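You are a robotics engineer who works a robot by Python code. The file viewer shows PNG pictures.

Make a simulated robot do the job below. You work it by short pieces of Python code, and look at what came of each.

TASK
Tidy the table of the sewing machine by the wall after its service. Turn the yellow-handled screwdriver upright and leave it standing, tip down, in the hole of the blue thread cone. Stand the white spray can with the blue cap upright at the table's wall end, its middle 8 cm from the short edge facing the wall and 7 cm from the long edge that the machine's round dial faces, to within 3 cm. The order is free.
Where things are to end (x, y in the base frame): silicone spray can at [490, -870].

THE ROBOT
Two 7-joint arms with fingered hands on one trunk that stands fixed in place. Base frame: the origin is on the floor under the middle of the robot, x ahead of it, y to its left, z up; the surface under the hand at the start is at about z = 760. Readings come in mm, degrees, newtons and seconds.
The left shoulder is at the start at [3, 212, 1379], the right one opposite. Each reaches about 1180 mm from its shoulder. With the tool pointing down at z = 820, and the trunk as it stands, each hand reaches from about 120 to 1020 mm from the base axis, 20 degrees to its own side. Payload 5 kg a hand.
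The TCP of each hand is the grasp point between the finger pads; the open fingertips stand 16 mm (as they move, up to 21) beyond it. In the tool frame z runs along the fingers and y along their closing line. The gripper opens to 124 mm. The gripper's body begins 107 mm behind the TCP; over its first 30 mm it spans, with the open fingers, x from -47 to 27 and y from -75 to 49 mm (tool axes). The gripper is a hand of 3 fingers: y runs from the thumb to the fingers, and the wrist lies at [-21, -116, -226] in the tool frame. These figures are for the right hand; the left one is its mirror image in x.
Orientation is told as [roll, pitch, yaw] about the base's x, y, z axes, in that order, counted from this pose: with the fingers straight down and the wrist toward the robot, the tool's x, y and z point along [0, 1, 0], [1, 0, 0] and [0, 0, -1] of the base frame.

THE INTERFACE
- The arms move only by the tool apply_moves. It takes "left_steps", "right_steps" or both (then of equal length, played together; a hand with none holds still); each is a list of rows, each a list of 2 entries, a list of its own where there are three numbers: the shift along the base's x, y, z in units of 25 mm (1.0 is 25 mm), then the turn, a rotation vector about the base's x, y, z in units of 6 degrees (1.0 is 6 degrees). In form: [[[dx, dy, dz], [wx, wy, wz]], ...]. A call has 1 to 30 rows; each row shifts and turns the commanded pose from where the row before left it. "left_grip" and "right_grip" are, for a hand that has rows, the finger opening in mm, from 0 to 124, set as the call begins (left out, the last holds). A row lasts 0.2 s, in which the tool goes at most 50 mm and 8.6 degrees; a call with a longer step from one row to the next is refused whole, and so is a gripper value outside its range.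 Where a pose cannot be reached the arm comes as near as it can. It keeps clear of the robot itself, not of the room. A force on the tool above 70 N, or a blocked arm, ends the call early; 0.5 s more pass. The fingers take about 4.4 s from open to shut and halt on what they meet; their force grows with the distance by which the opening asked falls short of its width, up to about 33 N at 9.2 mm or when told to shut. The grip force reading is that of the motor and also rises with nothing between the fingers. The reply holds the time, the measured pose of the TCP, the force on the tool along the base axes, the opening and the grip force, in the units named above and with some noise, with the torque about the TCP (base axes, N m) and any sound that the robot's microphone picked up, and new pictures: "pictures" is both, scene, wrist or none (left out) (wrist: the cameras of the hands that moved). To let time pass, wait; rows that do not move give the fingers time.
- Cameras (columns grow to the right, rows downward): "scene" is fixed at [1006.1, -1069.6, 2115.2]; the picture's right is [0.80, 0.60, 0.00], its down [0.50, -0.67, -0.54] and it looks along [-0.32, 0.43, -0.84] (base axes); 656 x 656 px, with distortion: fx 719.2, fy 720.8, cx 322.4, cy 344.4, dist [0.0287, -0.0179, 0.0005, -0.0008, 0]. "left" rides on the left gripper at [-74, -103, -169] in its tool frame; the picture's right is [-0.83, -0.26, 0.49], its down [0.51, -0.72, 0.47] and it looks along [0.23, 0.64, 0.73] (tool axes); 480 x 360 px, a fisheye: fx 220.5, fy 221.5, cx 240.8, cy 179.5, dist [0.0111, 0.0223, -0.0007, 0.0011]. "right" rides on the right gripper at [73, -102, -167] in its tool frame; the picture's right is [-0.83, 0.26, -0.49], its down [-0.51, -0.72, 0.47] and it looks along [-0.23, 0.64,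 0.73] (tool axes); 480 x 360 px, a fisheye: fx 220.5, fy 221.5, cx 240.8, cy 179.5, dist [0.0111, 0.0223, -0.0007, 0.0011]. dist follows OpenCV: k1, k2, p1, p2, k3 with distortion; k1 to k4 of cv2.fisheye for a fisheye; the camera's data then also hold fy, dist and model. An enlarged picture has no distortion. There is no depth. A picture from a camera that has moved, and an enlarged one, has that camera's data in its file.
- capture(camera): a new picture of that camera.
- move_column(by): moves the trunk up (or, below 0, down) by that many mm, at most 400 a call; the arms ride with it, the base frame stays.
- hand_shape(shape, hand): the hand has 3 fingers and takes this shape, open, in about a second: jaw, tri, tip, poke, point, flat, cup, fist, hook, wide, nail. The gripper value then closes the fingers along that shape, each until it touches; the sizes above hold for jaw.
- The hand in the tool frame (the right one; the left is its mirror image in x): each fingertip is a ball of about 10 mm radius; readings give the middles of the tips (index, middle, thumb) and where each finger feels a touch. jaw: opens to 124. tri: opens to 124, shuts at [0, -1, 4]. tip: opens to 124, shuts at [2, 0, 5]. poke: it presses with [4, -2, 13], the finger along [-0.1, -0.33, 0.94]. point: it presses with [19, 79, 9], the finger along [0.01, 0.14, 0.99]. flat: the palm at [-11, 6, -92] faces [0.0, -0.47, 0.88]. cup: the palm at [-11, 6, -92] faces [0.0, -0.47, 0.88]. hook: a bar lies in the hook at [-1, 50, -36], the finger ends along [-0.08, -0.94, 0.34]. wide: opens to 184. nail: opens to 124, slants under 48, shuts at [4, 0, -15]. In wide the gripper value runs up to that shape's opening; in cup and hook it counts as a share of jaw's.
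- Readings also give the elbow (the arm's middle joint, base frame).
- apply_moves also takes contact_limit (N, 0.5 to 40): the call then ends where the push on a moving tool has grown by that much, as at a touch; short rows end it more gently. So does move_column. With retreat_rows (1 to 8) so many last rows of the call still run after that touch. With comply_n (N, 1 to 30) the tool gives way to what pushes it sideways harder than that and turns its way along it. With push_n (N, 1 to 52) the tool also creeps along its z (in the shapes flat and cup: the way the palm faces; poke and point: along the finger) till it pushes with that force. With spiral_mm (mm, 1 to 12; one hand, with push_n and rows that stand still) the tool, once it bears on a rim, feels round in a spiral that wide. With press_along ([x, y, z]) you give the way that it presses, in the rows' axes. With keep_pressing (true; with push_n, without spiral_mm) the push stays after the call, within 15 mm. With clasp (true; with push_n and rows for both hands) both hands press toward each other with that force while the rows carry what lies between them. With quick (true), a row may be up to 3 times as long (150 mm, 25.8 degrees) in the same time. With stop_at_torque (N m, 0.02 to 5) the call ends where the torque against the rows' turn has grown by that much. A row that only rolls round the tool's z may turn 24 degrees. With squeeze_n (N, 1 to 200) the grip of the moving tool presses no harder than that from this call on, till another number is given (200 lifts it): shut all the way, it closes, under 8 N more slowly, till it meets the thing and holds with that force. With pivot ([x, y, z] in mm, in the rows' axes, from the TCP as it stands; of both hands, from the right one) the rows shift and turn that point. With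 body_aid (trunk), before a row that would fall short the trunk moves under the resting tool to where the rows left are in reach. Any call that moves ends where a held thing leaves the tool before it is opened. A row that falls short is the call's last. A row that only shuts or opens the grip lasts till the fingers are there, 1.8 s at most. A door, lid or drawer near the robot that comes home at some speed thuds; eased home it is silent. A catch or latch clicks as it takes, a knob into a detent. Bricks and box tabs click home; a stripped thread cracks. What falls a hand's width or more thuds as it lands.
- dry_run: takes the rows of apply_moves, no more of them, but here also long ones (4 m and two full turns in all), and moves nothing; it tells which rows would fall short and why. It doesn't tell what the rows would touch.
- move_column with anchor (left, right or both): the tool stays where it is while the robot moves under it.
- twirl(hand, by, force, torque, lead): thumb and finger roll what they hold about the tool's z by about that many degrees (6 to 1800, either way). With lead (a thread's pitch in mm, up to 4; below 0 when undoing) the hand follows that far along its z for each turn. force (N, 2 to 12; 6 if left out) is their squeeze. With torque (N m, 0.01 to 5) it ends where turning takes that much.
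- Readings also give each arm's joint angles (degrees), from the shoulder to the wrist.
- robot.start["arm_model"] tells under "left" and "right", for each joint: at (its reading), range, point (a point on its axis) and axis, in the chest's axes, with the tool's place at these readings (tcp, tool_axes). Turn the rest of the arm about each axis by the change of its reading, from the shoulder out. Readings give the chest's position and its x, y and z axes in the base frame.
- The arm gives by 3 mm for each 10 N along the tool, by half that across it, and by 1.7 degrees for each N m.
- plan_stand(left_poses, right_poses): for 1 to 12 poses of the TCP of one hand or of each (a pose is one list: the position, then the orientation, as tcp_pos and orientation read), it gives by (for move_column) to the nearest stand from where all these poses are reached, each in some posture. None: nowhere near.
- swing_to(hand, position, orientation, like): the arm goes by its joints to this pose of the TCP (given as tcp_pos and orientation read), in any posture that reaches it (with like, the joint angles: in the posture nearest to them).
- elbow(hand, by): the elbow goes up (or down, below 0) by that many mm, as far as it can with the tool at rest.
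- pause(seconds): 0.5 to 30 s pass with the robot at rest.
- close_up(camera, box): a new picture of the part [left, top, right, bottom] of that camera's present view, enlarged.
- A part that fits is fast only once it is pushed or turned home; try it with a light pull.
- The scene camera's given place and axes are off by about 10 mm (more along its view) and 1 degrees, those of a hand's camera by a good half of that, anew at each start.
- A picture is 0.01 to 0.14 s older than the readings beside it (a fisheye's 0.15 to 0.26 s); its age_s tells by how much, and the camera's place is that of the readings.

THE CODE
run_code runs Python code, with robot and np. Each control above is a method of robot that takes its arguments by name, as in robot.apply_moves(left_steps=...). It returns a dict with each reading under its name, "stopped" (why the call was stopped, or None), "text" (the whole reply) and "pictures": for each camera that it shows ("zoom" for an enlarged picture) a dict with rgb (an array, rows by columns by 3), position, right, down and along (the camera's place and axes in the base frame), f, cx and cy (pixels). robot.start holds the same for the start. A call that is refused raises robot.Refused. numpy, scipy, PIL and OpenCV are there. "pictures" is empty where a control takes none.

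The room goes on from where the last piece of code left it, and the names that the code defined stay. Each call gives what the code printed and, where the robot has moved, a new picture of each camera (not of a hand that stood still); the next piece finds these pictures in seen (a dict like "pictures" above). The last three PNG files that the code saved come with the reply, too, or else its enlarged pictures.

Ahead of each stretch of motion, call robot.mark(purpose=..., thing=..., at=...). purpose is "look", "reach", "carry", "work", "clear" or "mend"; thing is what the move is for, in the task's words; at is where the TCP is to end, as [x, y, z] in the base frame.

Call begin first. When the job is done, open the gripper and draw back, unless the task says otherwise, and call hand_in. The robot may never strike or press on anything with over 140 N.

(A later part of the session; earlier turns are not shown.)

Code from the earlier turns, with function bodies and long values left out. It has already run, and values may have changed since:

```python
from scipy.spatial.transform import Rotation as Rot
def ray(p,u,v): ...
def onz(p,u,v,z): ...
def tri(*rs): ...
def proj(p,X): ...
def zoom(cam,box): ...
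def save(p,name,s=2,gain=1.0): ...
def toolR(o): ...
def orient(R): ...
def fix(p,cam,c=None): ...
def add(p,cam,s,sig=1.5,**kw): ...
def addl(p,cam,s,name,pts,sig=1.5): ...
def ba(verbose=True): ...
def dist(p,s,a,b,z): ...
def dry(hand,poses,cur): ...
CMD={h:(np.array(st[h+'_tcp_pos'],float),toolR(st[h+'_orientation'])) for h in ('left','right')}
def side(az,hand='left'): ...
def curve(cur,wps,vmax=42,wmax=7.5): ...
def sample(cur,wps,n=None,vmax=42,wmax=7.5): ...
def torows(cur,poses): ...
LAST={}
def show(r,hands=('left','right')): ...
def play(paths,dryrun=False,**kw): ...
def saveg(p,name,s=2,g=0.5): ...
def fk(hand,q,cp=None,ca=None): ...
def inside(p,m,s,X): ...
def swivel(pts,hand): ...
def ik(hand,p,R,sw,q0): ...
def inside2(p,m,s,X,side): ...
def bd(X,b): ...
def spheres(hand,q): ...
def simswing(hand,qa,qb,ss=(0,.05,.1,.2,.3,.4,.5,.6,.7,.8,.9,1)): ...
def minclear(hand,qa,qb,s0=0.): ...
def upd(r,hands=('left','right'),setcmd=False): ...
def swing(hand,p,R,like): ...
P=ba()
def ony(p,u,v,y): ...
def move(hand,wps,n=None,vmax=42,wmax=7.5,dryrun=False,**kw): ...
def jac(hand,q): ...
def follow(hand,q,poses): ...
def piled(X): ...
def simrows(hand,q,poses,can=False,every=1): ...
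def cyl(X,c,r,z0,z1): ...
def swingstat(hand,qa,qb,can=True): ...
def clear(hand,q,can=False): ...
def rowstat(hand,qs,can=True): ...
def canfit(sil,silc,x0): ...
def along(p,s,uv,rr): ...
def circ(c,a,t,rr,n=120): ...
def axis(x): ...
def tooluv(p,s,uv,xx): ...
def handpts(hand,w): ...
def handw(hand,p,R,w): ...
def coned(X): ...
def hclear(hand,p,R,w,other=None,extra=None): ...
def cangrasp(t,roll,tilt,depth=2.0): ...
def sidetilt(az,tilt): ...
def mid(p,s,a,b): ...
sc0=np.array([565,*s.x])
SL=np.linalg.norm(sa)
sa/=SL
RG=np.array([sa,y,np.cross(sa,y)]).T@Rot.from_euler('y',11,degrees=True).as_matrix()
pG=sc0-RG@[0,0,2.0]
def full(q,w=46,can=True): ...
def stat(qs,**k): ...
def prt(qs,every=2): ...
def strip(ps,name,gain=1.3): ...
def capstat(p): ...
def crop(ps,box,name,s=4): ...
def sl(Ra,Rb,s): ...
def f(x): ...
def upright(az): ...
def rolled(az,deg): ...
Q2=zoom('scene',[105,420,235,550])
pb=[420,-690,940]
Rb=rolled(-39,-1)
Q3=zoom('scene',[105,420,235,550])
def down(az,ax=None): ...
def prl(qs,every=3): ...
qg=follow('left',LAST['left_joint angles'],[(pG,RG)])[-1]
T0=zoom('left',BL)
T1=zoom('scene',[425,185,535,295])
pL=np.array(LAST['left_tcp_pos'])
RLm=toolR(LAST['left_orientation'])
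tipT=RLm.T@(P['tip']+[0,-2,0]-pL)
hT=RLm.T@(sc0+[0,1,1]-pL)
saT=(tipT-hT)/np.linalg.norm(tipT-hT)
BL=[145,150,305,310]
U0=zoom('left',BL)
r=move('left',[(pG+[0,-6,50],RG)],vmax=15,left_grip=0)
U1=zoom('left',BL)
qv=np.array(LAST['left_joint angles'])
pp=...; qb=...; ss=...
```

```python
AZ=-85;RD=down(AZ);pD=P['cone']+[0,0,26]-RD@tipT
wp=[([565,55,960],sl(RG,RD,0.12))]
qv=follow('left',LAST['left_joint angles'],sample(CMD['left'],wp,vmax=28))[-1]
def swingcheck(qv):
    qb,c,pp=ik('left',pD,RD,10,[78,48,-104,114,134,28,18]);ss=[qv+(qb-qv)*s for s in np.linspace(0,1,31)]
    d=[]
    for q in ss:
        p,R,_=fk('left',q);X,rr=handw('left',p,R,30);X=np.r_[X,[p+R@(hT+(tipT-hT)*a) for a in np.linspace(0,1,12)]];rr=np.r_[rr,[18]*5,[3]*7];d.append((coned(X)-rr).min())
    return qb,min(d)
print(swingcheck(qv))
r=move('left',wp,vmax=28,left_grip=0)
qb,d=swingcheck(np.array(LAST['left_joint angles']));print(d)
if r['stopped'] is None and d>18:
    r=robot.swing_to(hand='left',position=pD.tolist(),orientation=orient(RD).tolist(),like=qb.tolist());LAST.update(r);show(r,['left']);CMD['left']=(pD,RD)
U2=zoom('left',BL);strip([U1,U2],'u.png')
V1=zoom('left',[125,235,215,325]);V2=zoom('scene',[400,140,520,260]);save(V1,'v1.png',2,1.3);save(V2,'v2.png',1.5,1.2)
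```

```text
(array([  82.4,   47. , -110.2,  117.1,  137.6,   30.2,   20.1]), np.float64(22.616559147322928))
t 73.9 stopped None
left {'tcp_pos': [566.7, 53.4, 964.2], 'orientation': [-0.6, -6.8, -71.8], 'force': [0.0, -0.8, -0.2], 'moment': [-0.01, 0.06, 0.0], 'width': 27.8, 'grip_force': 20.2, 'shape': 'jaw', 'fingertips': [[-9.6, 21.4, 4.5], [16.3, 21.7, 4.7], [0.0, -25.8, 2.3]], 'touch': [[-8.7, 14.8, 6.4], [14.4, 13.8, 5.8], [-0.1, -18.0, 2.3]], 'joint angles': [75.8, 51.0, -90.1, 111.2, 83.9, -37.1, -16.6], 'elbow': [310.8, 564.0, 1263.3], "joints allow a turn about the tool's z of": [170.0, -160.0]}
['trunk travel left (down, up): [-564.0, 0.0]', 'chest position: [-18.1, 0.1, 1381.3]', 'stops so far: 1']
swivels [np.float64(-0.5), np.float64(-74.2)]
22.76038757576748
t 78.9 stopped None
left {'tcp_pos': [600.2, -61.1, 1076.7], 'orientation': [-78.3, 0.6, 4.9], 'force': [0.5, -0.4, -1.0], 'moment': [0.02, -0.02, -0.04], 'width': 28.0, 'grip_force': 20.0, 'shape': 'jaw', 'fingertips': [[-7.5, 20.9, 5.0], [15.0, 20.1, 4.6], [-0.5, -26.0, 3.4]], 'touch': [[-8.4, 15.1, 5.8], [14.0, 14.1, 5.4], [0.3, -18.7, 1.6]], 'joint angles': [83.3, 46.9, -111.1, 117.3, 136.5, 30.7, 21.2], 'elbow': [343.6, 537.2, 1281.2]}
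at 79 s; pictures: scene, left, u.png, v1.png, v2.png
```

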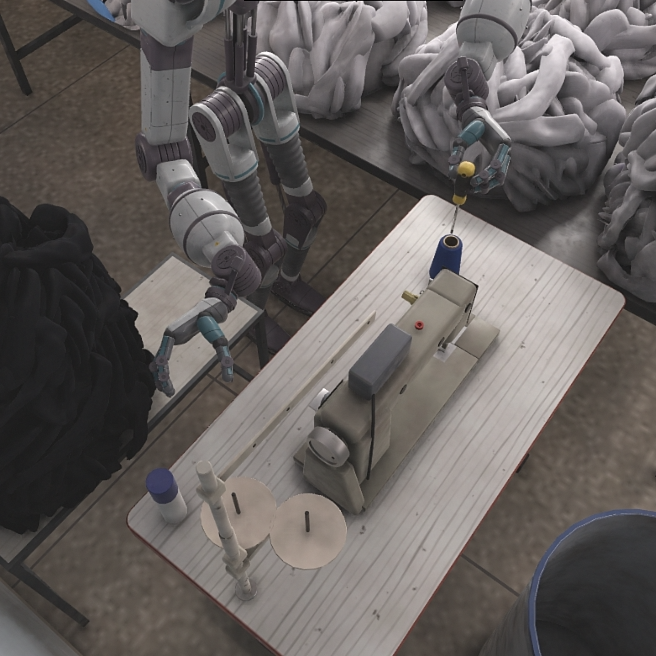

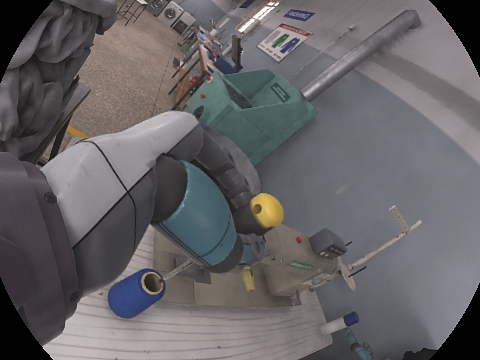

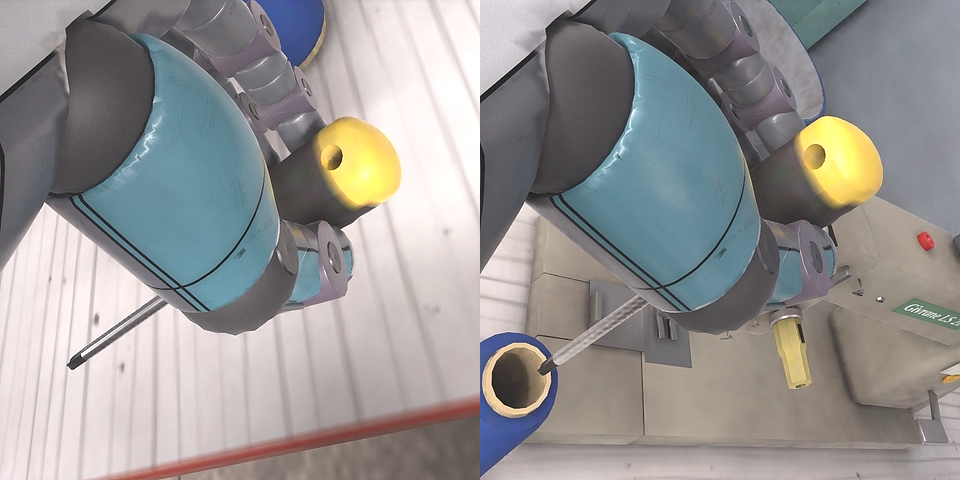

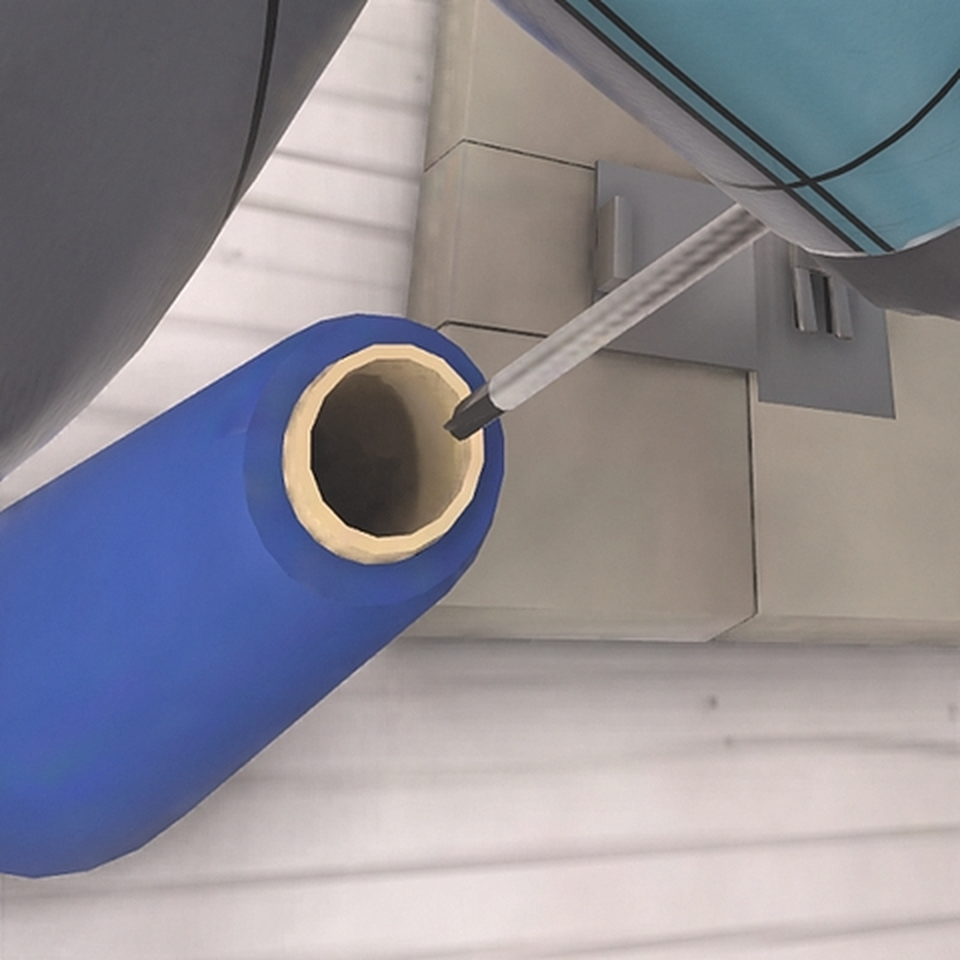

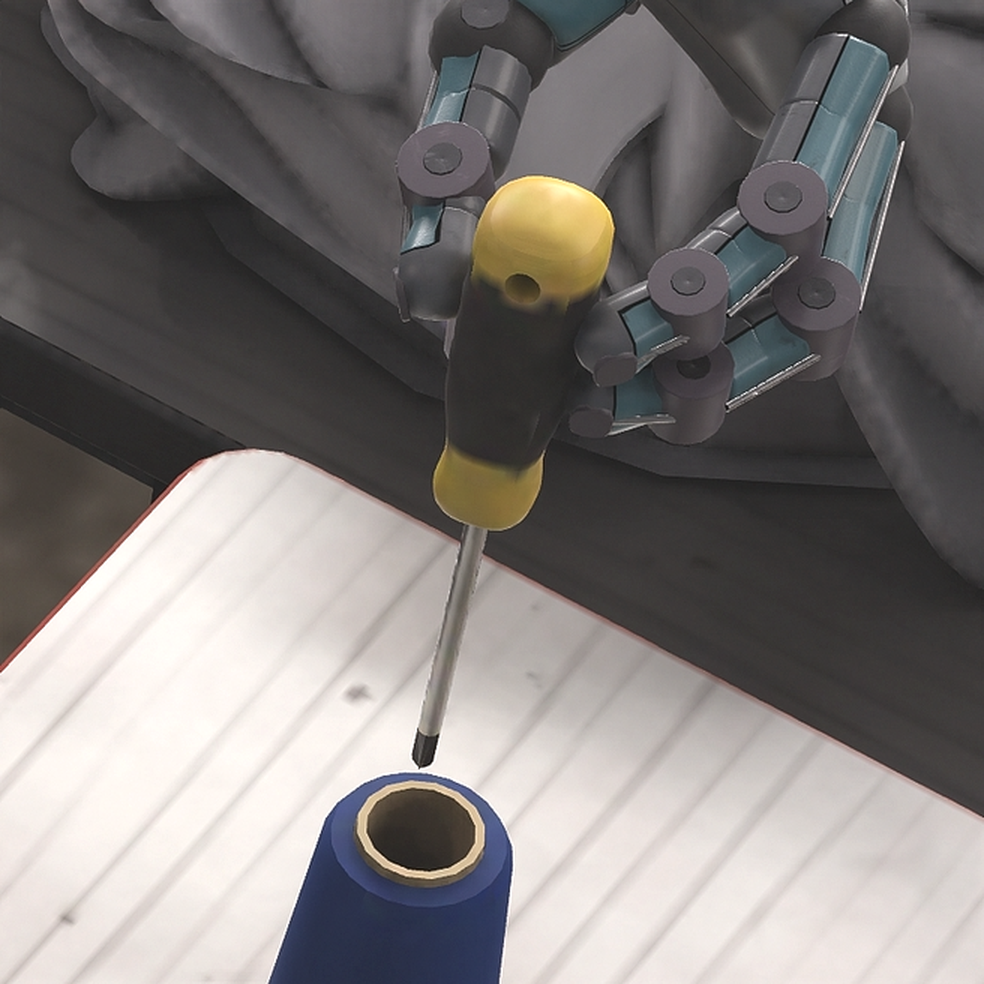

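```python
v1=fix(V1,'left');v2=fix(V2,'scene');u2=fix(U2,'left')
def rr_(p,s,u,v): return ray(p,(u+.5)/s-.5,(v+.5)/s-.5)
hole=tri(rr_(v1,2,391,448),rr_(v2,1.5,420,830));tp=tri(rr_(v1,2,452,432),rr_(v2,1.5,421,767));bt=tri(rr_(v1,2,493,398),rr_(v2,1.5,428,733))
print('hole',hole,'tip',tp,'bt',bt)
def plane(p,s,a,b):
    o,d=rr_(p,s,*a);_,e=rr_(p,s,*b);n=np.cross(d,e);return n/np.linalg.norm(n)
na=plane(v1,2,(493,398),(753,218));nb=plane(v2,1.5,(428,733),(475,530));nc=plane(v2,1.5,(428,733),(543,235))
_,e=rr_(u2,1,360,160);nd=np.cross(rr_(v1,2,493,398)[1],e)
for A_,B_ in ((na,nb),(nd,nc)):
    a=np.cross(A_,B_);a/=a[2];print('lean deg',np.degrees(a[:2]))
print('neck width',dist(v2,1.5,(433,480),(541,490),1025))
```

```text
hole (array([600.7, -67.4, 888. ]), [0.8058500780429232, 0.8058500780431694]) tip (array([595.9, -66.4, 909.4]), [0.2788002767566266, 0.27880027675645463]) bt (array([595.9, -66. , 922.6]), [0.7118581229868487, 0.7118581229868289])
lean deg [ 0.3 -0.6]
lean deg [-0.2  0.4]
neck width 27.023139971677228
at 79 s; pictures: none, as the robot has not moved
```

```python
pI=pD+[4.7,-1.0,0]
wp=[(pI+[0,0,-16],RD),(pI+[0,0,-108],RD)]
prl(follow('left',LAST['left_joint angles'],sample(CMD['left'],wp,vmax=10)),6);move('left',wp,vmax=10,dryrun=True)
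r=move('left',wp,vmax=10,contact_limit=2.5)
V3=zoom('left',[150,170,300,320]);V4=zoom('scene',[400,160,510,270]);save(V3,'v1.png',2,1.3);save(V4,'v2.png',1.5,1.2)
```

```text
0 [ 601.  -61. 1074.] [  83.   47. -111.  117.  137.   31.   21.] E [ 343.  537. 1284.] sw 11 W [ 466.  153. 1101.] tip [601. -61. 909.]
   6 [ 604.  -62. 1019.] [  77.   45. -109.  112.  128.   30.   26.] E [ 340.  527. 1243.] sw 9 W [ 470.  152. 1046.] tip [604. -62. 853.]
   12 [604. -62. 969.] [  71.   43. -108.  107.  121.   30.   30.] E [ 334.  516. 1210.] sw 8 W [470. 152. 996.] tip [604. -62. 804.]
every row is in reach
left fingertips at the last pose, as now bent (base frame): [[626.0, -67.0, 977.0], [625.0, -61.0, 954.0], [579.0, -68.0, 971.0]]
t 84.0 stopped None
left {'tcp_pos': [604.6, -62.1, 970.2], 'orientation': [-78.3, 0.6, 4.9], 'force': [-0.7, 0.5, -1.4], 'moment': [0.04, 0.03, 0.0], 'width': 27.6, 'grip_force': 20.3, 'shape': 'jaw', 'fingertips': [[-7.5, 20.9, 5.0], [15.5, 22.5, 5.0], [1.2, -25.3, 3.5]], 'touch': [[-8.3, 15.2, 5.8], [15.2, 13.4, 5.4], [0.8, -17.4, 2.6]], 'joint angles': [71.9, 43.4, -108.6, 107.0, 119.9, 30.3, 31.2], 'elbow': [332.7, 515.5, 1214.6], "joints allow a turn about the tool's z of": [280.0, -180.0]}
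['trunk travel left (down, up): [-564.0, 0.0]', 'chest position: [-15.9, 0.5, 1381.5]', 'stops so far: 1']
swivels [np.float64(8.9), np.float64(-74.1)]
at 84 s; pictures: scene, left, v1.png, v2.png
```

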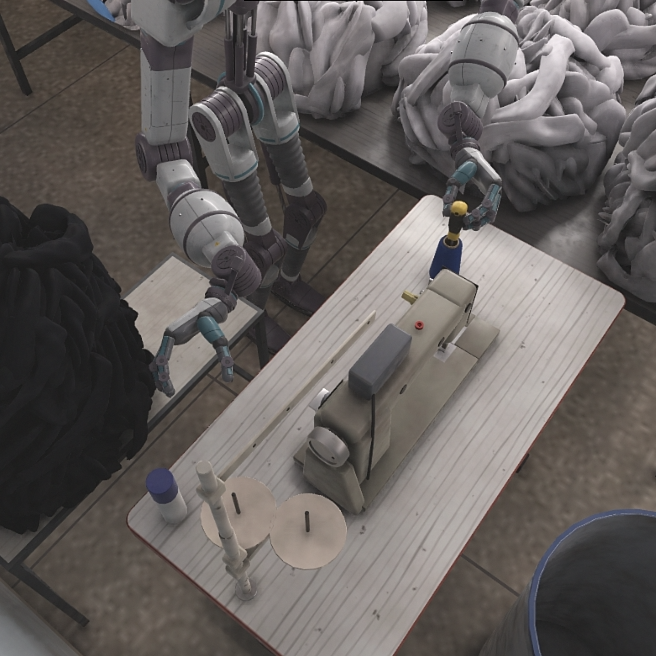

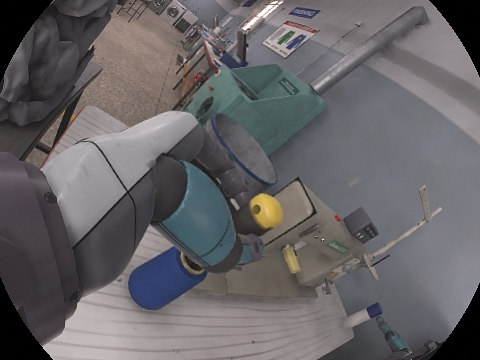

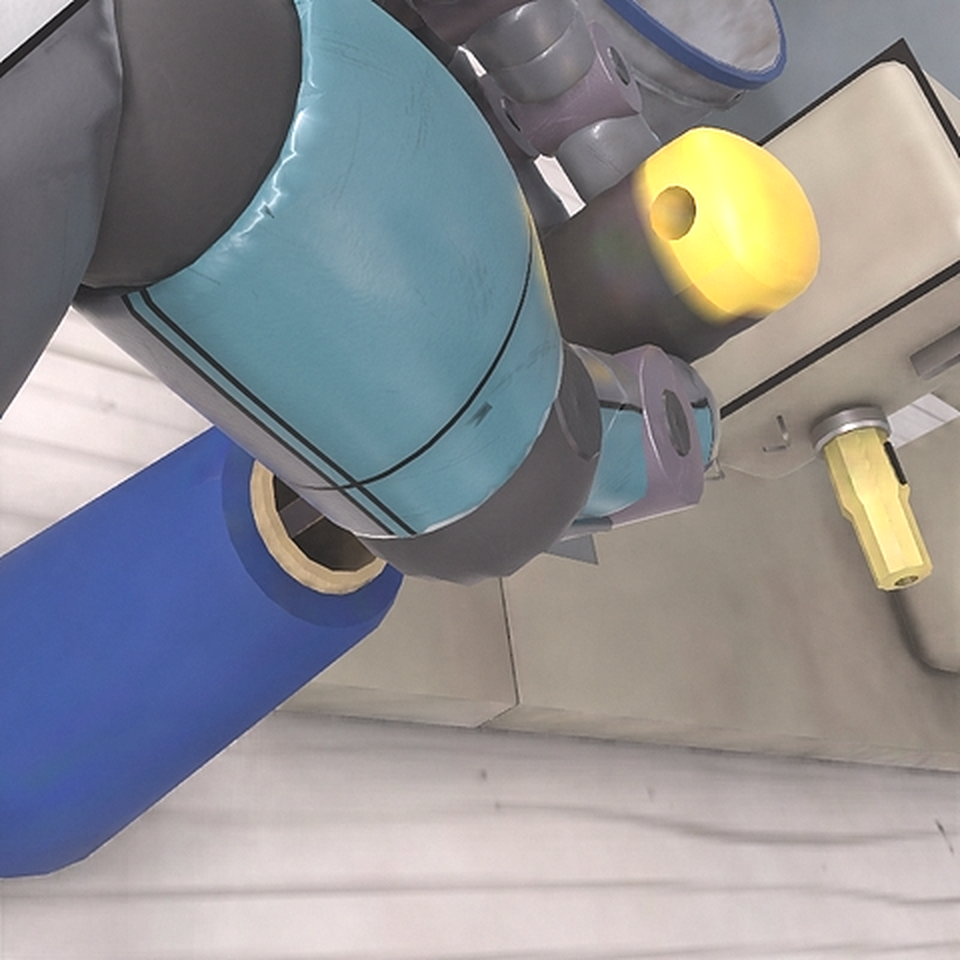

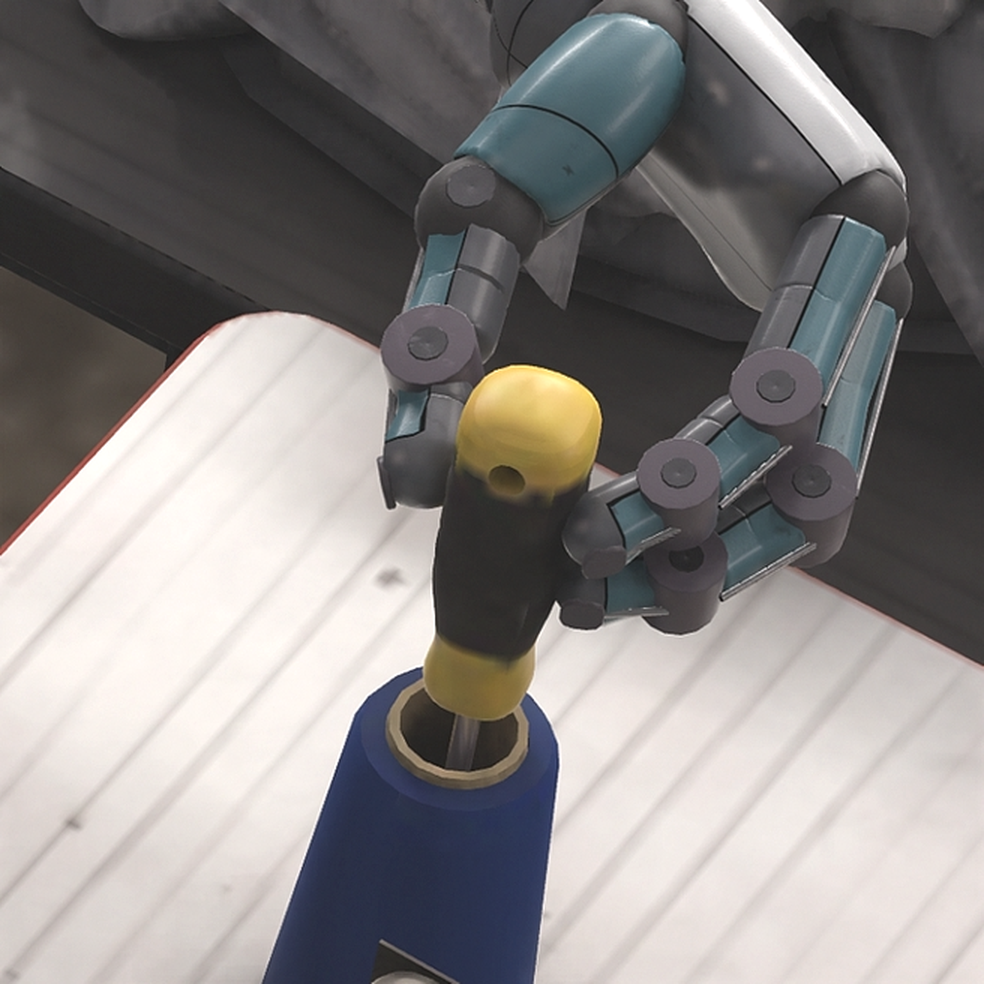

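```python
p1=CMD['left'][0]+[-1.0,-0.4,0]
wp=[(p1+[0,0,-8],RD),(p1+[0,0,-46],RD)]
r=move('left',wp,vmax=3,contact_limit=2.0)
V5=zoom('left',[150,170,300,320]);V6=zoom('scene',[400,160,510,270]);save(V5,'v1.png',2,1.3);save(V6,'v2.png',1.5,1.2)
```

```text
t 86.6 stopped stopped in row 10 (left hand): the force on the tool changed by as much as was asked; the commanded pose now lies on the row's line, as far along as the tool got
left {'tcp_pos': [603.4, -63.4, 949.2], 'orientation': [-78.3, 0.6, 4.9], 'force': [0.2, 0.9, 1.0], 'moment': [0.04, 0.03, 0.0], 'width': 27.6, 'grip_force': 19.4, 'shape': 'jaw', 'fingertips': [[-7.5, 20.9, 5.0], [15.9, 21.3, 5.3], [-0.8, -26.5, 2.7]], 'touch': [[-8.8, 14.5, 6.7], [15.2, 13.4, 5.9], [0.8, -18.2, 2.0]], 'joint angles': [69.5, 42.6, -107.8, 104.8, 116.7, 30.2, 33.1], 'elbow': [331.7, 515.3, 1196.3], "joints allow a turn about the tool's z of": [280.0, -190.0]}
['trunk travel left (down, up): [-563.0, 0.0]', 'chest position: [-16.2, 0.5, 1381.5]', 'stops so far: 1', "stopped in row 10 (left hand): the force on the tool changed by as much as was asked; the commanded pose now lies on the row's line, as far along as the tool got"]
swivels [np.float64(8.3), np.float64(-74.1)]
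at 87 s; pictures: scene, left, v1.png, v2.png
```

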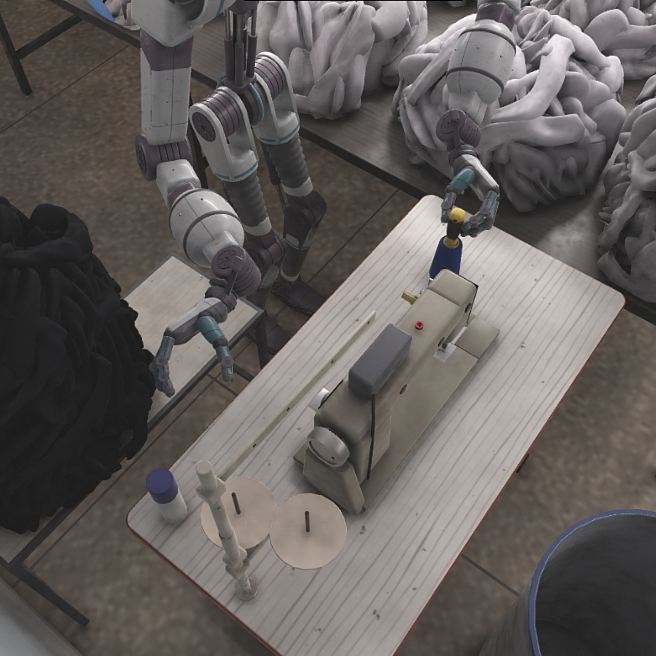

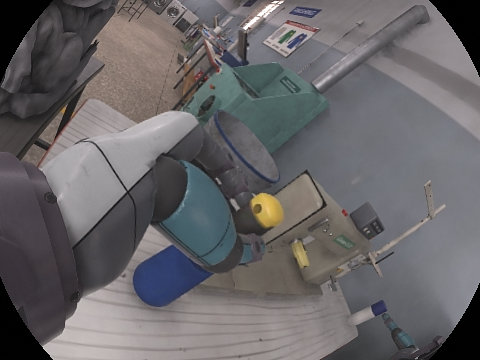

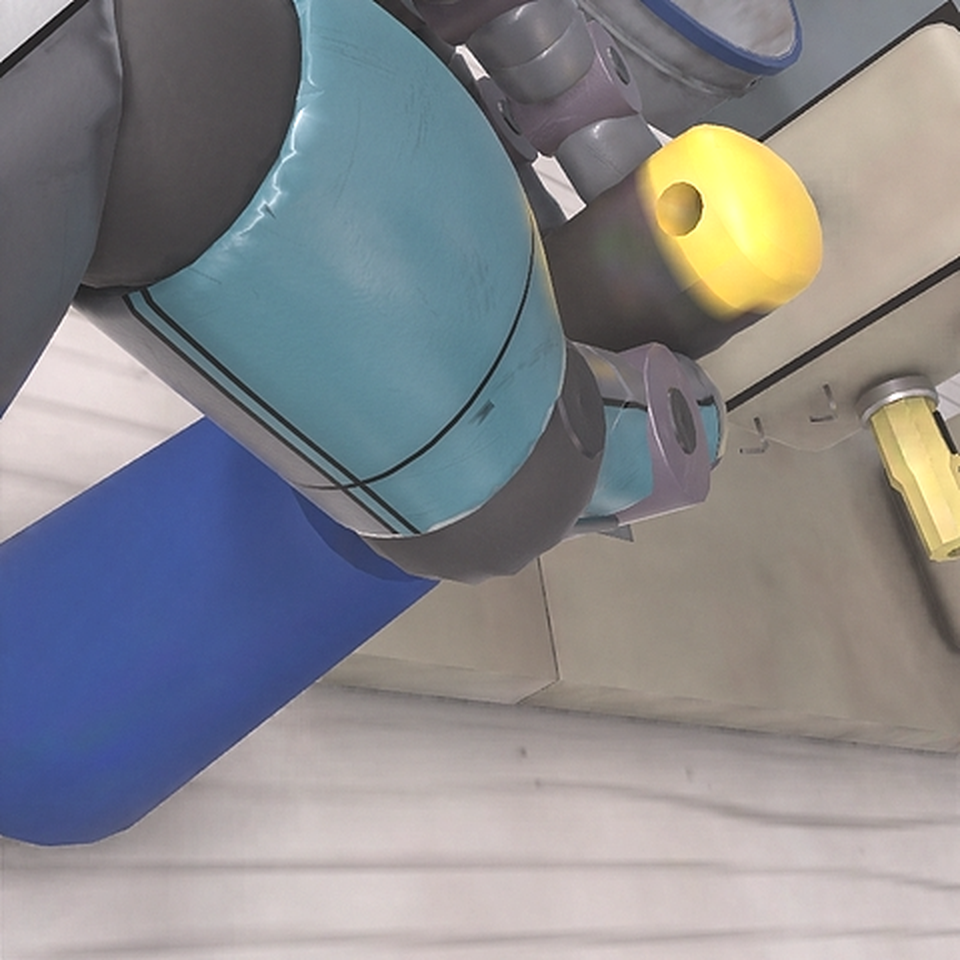

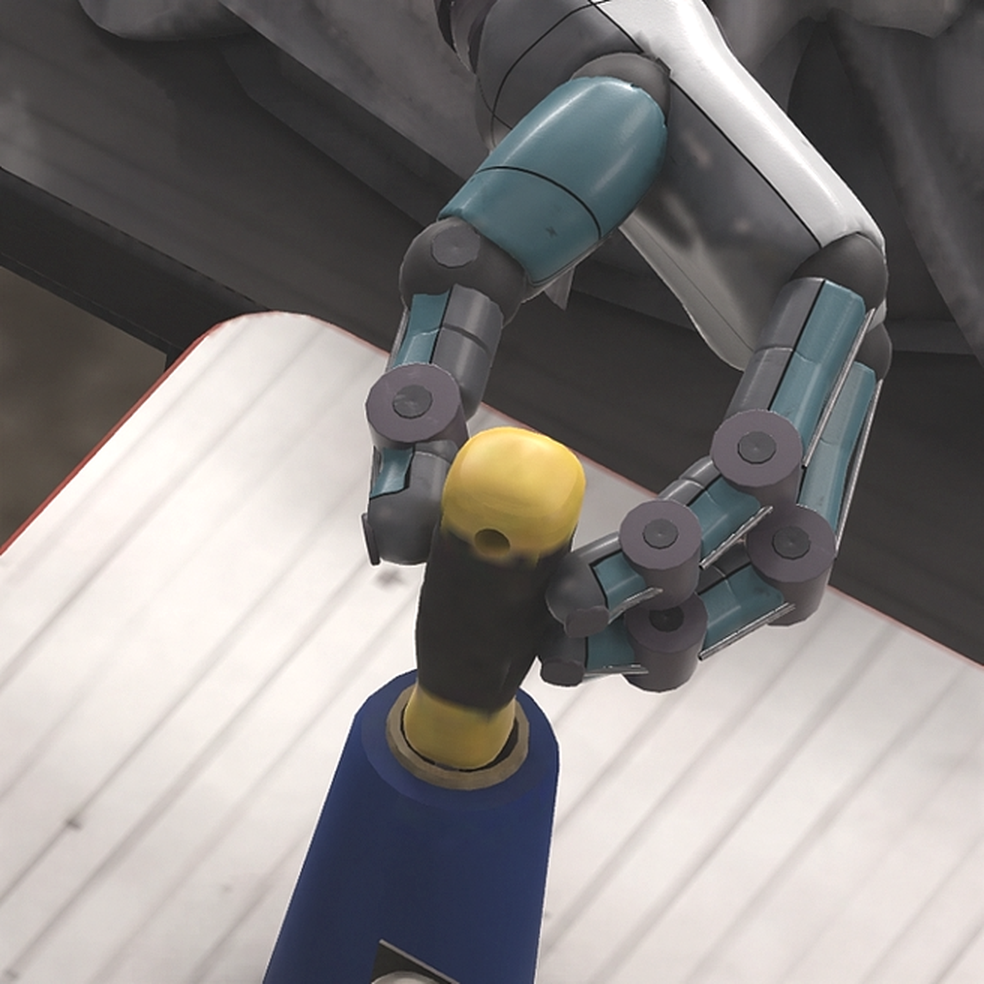

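```python
robot.mark(purpose='clear',thing='yellow-handled screwdriver',at=[590,60,1030])
r=robot.apply_moves(left_steps=[[[0,0,0],[0,0,0]]],left_grip=78);LAST.update(r);show(r,['left'])
V7=zoom('left',[150,150,320,320]);V8=zoom('scene',[400,175,510,285]);save(V7,'v1.png',2,1.3);save(V8,'v2.png',1.5,1.2)
p0=np.array(r['left_tcp_pos']);CMD['left']=(p0,RD)
wp=[(p0+[-5,50,16],RD),(p0+[-12,125,80],RD)]
prl(follow('left',LAST['left_joint angles'],sample(CMD['left'],wp,vmax=25)),3);move('left',wp,vmax=25,dryrun=True)
```

```text
t 89.0 stopped None
left {'tcp_pos': [602.7, -62.0, 950.9], 'orientation': [-78.3, 0.6, 4.9], 'force': [0.9, 0.7, -0.3], 'mean force': [-0.12, 0.16, 0.35], 'moment': [0.02, 0.01, 0.0], 'width': 76.8, 'grip_force': 0.0, 'shape': 'jaw', 'fingertips': [[-8.6, 48.9, 6.3], [15.6, 49.5, 5.4], [0.3, -49.2, 4.3]], 'joint angles': [69.6, 42.7, -107.8, 104.9, 116.8, 30.2, 33.0], 'elbow': [332.0, 509.9, 1197.3], "joints allow a turn about the tool's z of": [280.0, -190.0]}
   0 [602. -55. 952.] [  70.   44. -108.  106.  117.   30.   33.] E [ 328.  517. 1201.] sw 9 W [467. 159. 979.] tip [602. -55. 787.]
   3 [597.  -1. 973.] [  71.   50. -107.  109.  111.   27.   38.] E [ 297.  559. 1223.] sw 11 W [ 462.  213. 1000.] tip [597.  -1. 807.]
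   6 [ 592.   49. 1014.] [  73.   58. -106.  113.  108.   23.   43.] E [ 261.  598. 1255.] sw 12 W [ 457.  264. 1041.] tip [592.  49. 848.]
   8 [ 591.   63. 1031.] [  74.   60. -106.  115.  107.   22.   44.] E [ 249.  609. 1267.] sw 13 W [ 456.  277. 1058.] tip [591.  63. 865.]
every row is in reach
left fingertips at the last pose, as now bent (base frame): [[641.0, 60.0, 1038.0], [640.0, 65.0, 1014.0], [542.0, 54.0, 1031.0]]
at 89 s; pictures: scene, left, v1.png, v2.png
```

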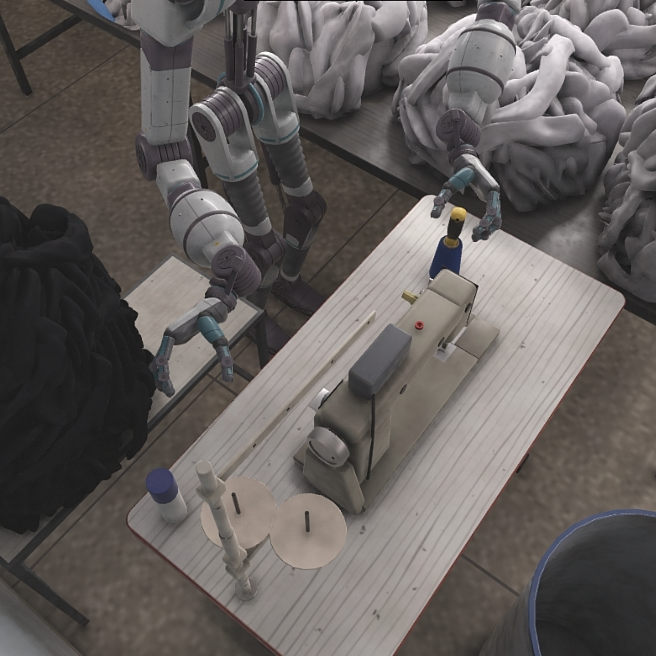

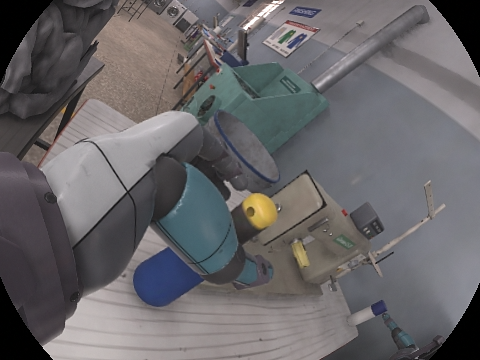

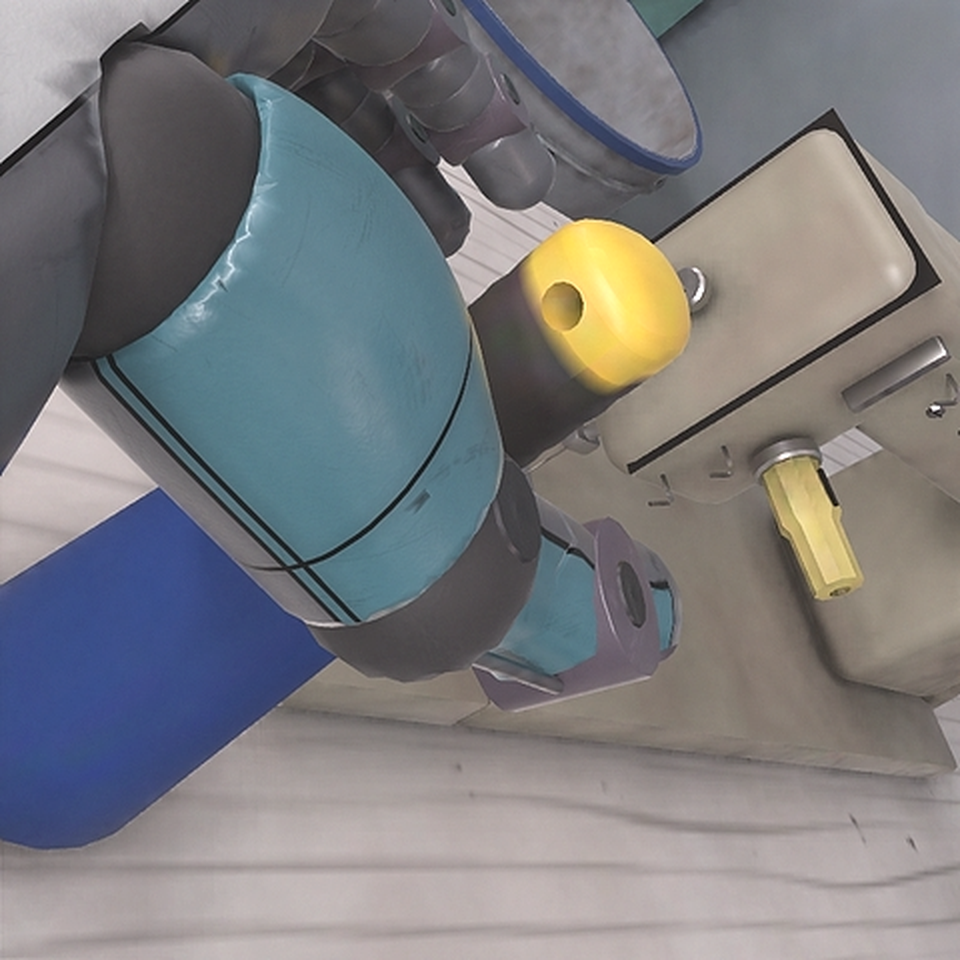

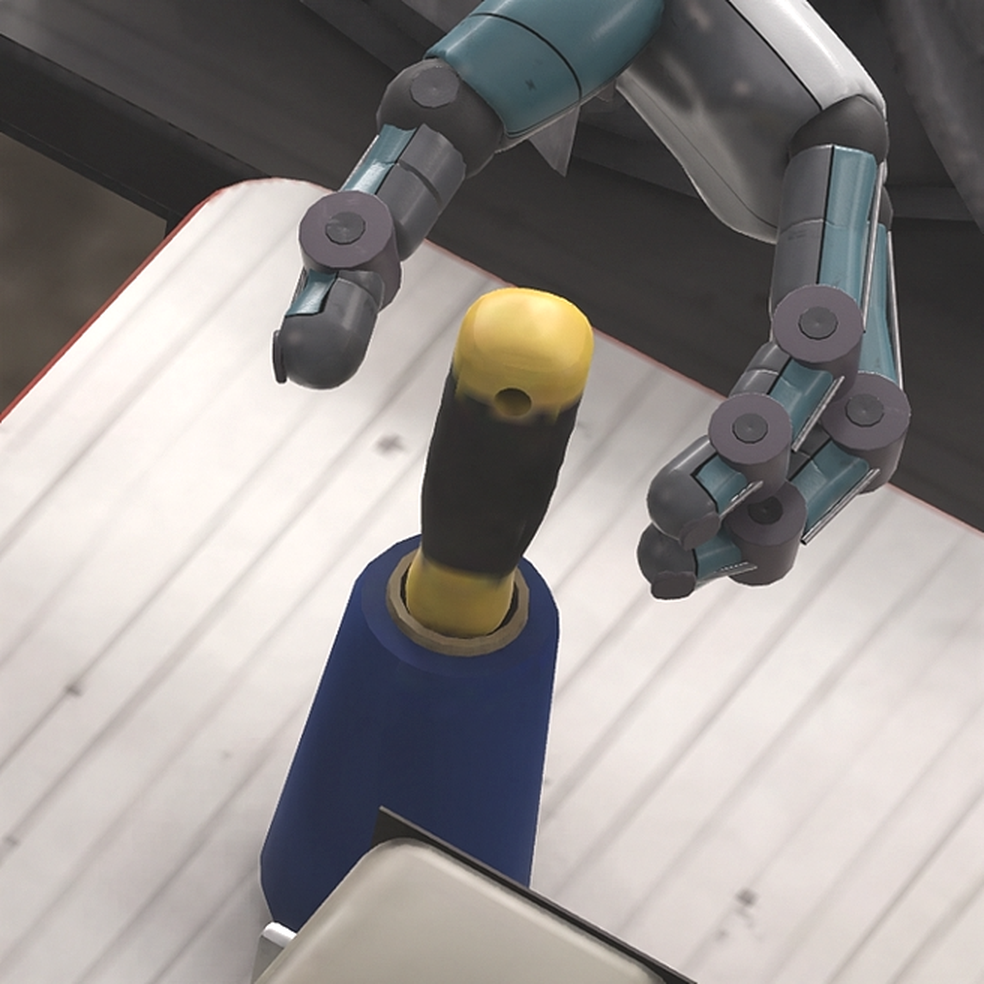

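```python
wp=[(p0+[-3,32,45],RD),(p0+[-10,95,145],RD)]
robot.mark(purpose='clear',thing='yellow-handled screwdriver',at=[float(v) for v in wp[-1][0].round()])
prl(follow('left',LAST['left_joint angles'],sample(CMD['left'],wp,vmax=28)),4)
r=move('left',wp,vmax=28)
W1=zoom('scene',[400,175,510,285]);W2=zoom('scene',[105,420,235,550]);W3=zoom('left',[140,220,270,350])
save(W1,'w1.png',1.5,1.2);save(W2,'w2.png',1.5,1.4);save(W3,'w3.png',2,1.2)
w2=fix(W2,'scene');c=onz(w2,275,305,918.6);print('can',c,'from long edge',c[0]-onz(w2,435,125,760)[0],'from short edge',c[1]-onz(w2,200,607,760)[1])
```

```text
0 [602. -57. 958.] [  70.   44. -108.  106.  118.   30.   32.] E [ 330.  517. 1204.] sw 9 W [468. 157. 985.] tip [602. -57. 792.]
   4 [ 597.   -6. 1033.] [  77.   52. -108.  114.  122.   26.   30.] E [ 300.  569. 1259.] sw 11 W [ 463.  208. 1060.] tip [597.  -6. 867.]
   8 [ 593.   33. 1096.] [  83.   59. -109.  120.  127.   22.   29.] E [ 268.  605. 1302.] sw 12 W [ 458.  247. 1123.] tip [593.  33. 930.]
t 91.2 stopped None
left {'tcp_pos': [593.8, 32.7, 1094.3], 'orientation': [-78.1, 0.7, 5.0], 'force': [-0.2, 0.2, 0.0], 'moment': [0.01, 0.0, -0.01], 'width': 76.8, 'grip_force': 0.0, 'shape': 'jaw', 'fingertips': [[-8.6, 48.9, 6.3], [15.6, 49.5, 5.4], [0.3, -49.2, 4.3]], 'joint angles': [81.6, 59.2, -107.4, 119.7, 126.4, 21.5, 29.1], 'elbow': [263.1, 606.8, 1294.8], "joints allow a turn about the tool's z of": [360.0, -50.0]}
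['trunk travel left (down, up): [-563.0, 0.0]', 'chest position: [-16.7, -0.8, 1381.5]', 'stops so far: 1']
swivels [np.float64(11.1), np.float64(-74.2)]
can [ 492.  -871.7  918.6] from long edge 70.82793122482713 from short edge 76.02950214885607
at 91 s; pictures: scene, left, w1.png, w2.png, w3.png
```

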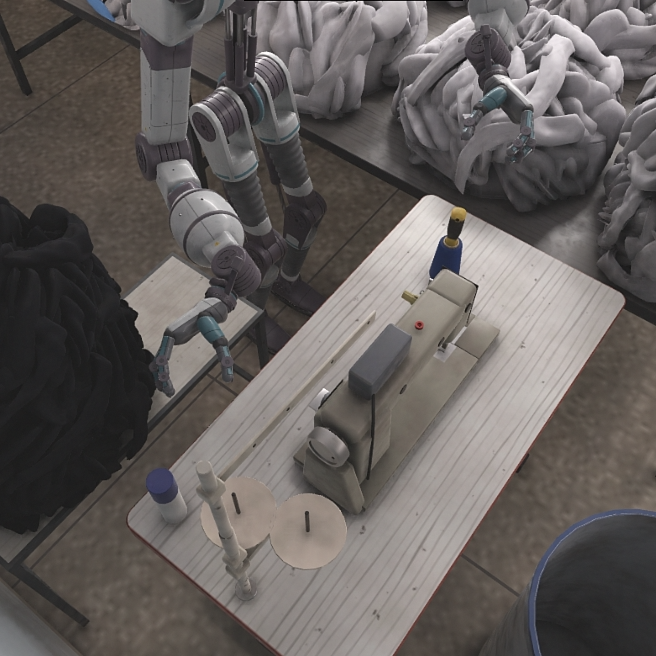

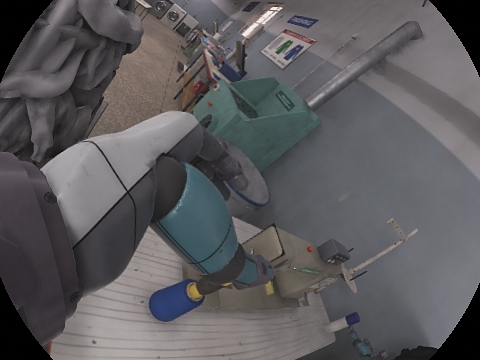

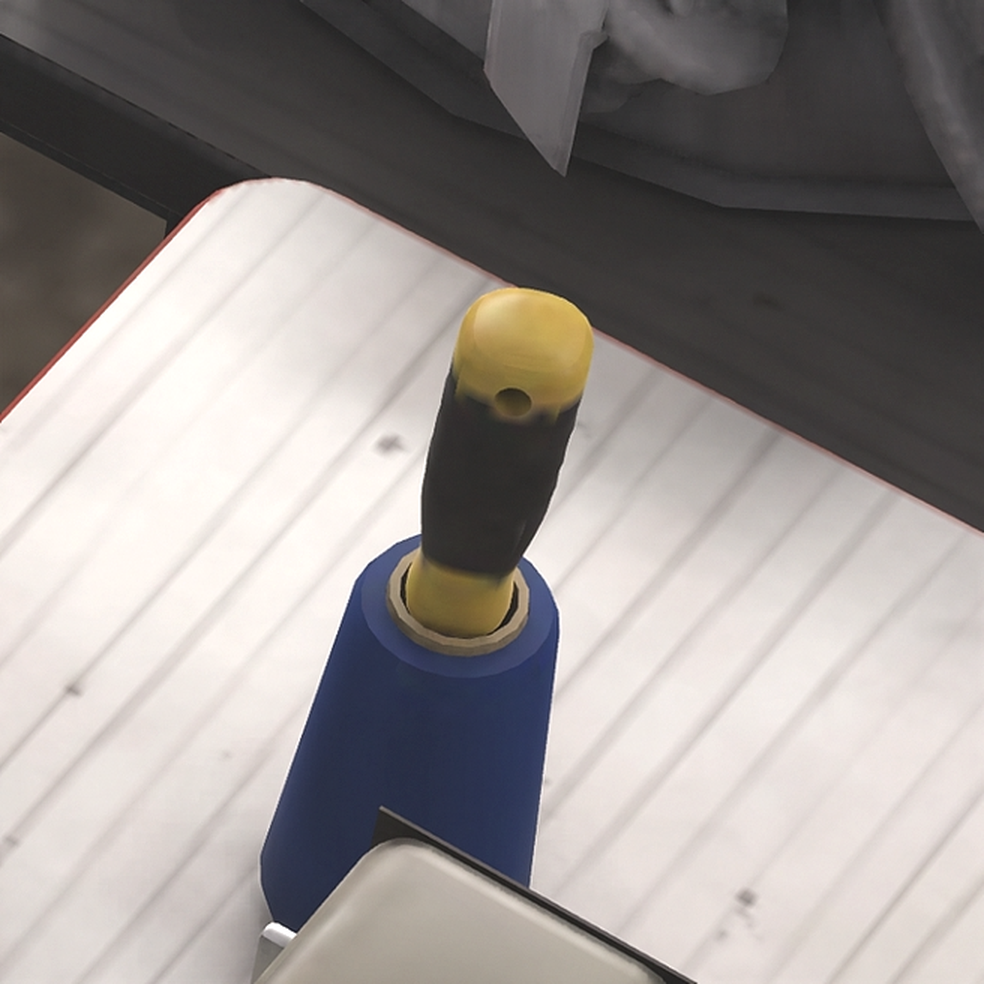

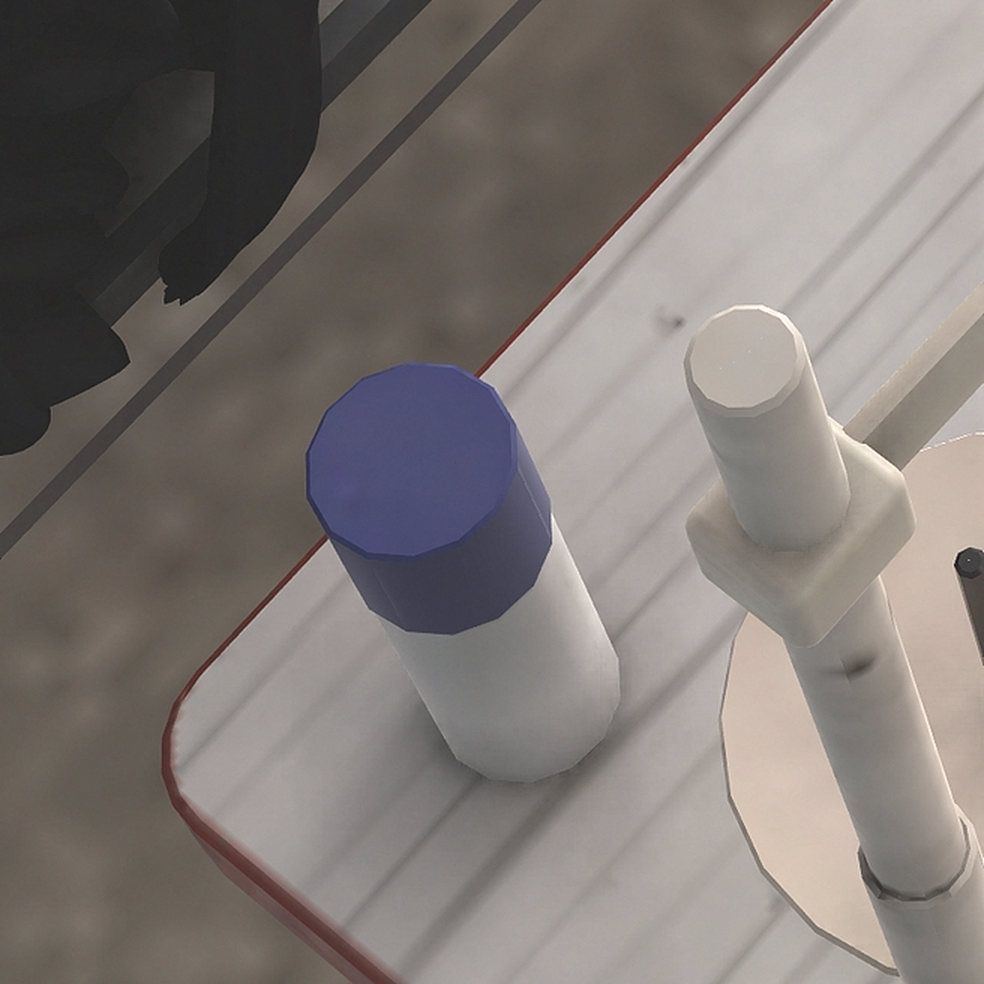

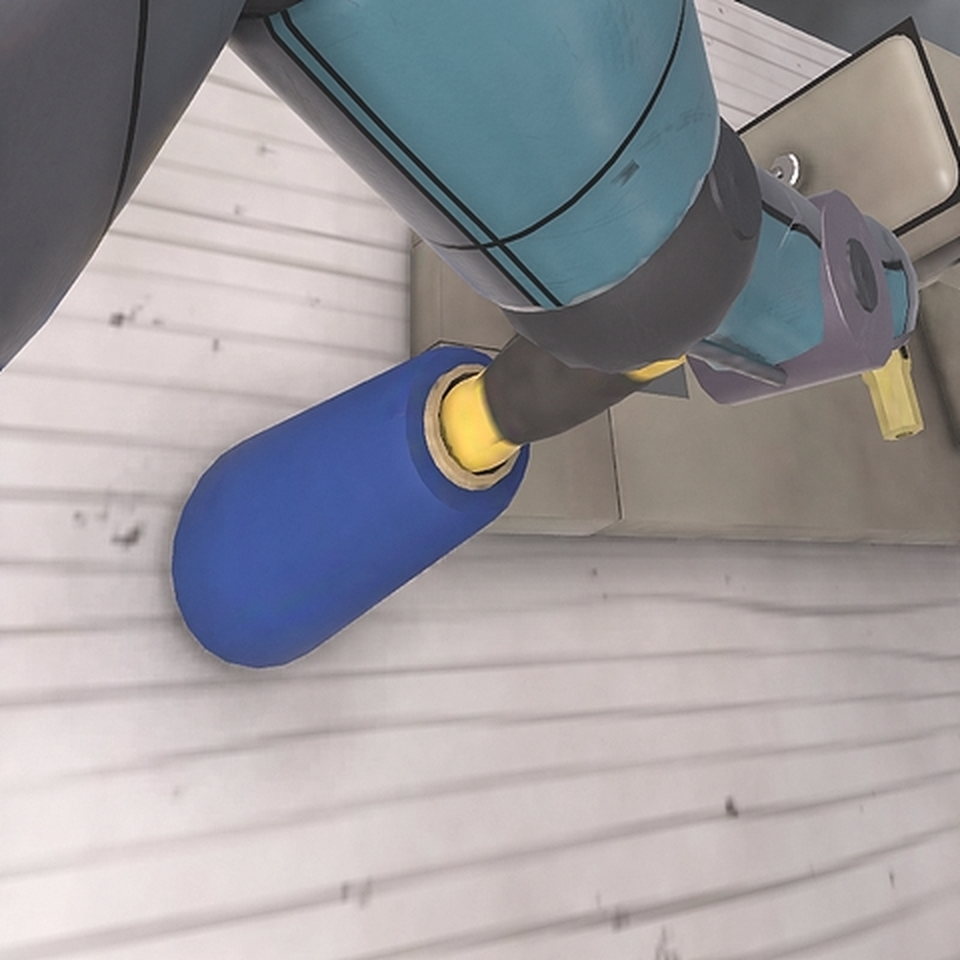

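Request:
hand_in()

```text
Handed in.
```

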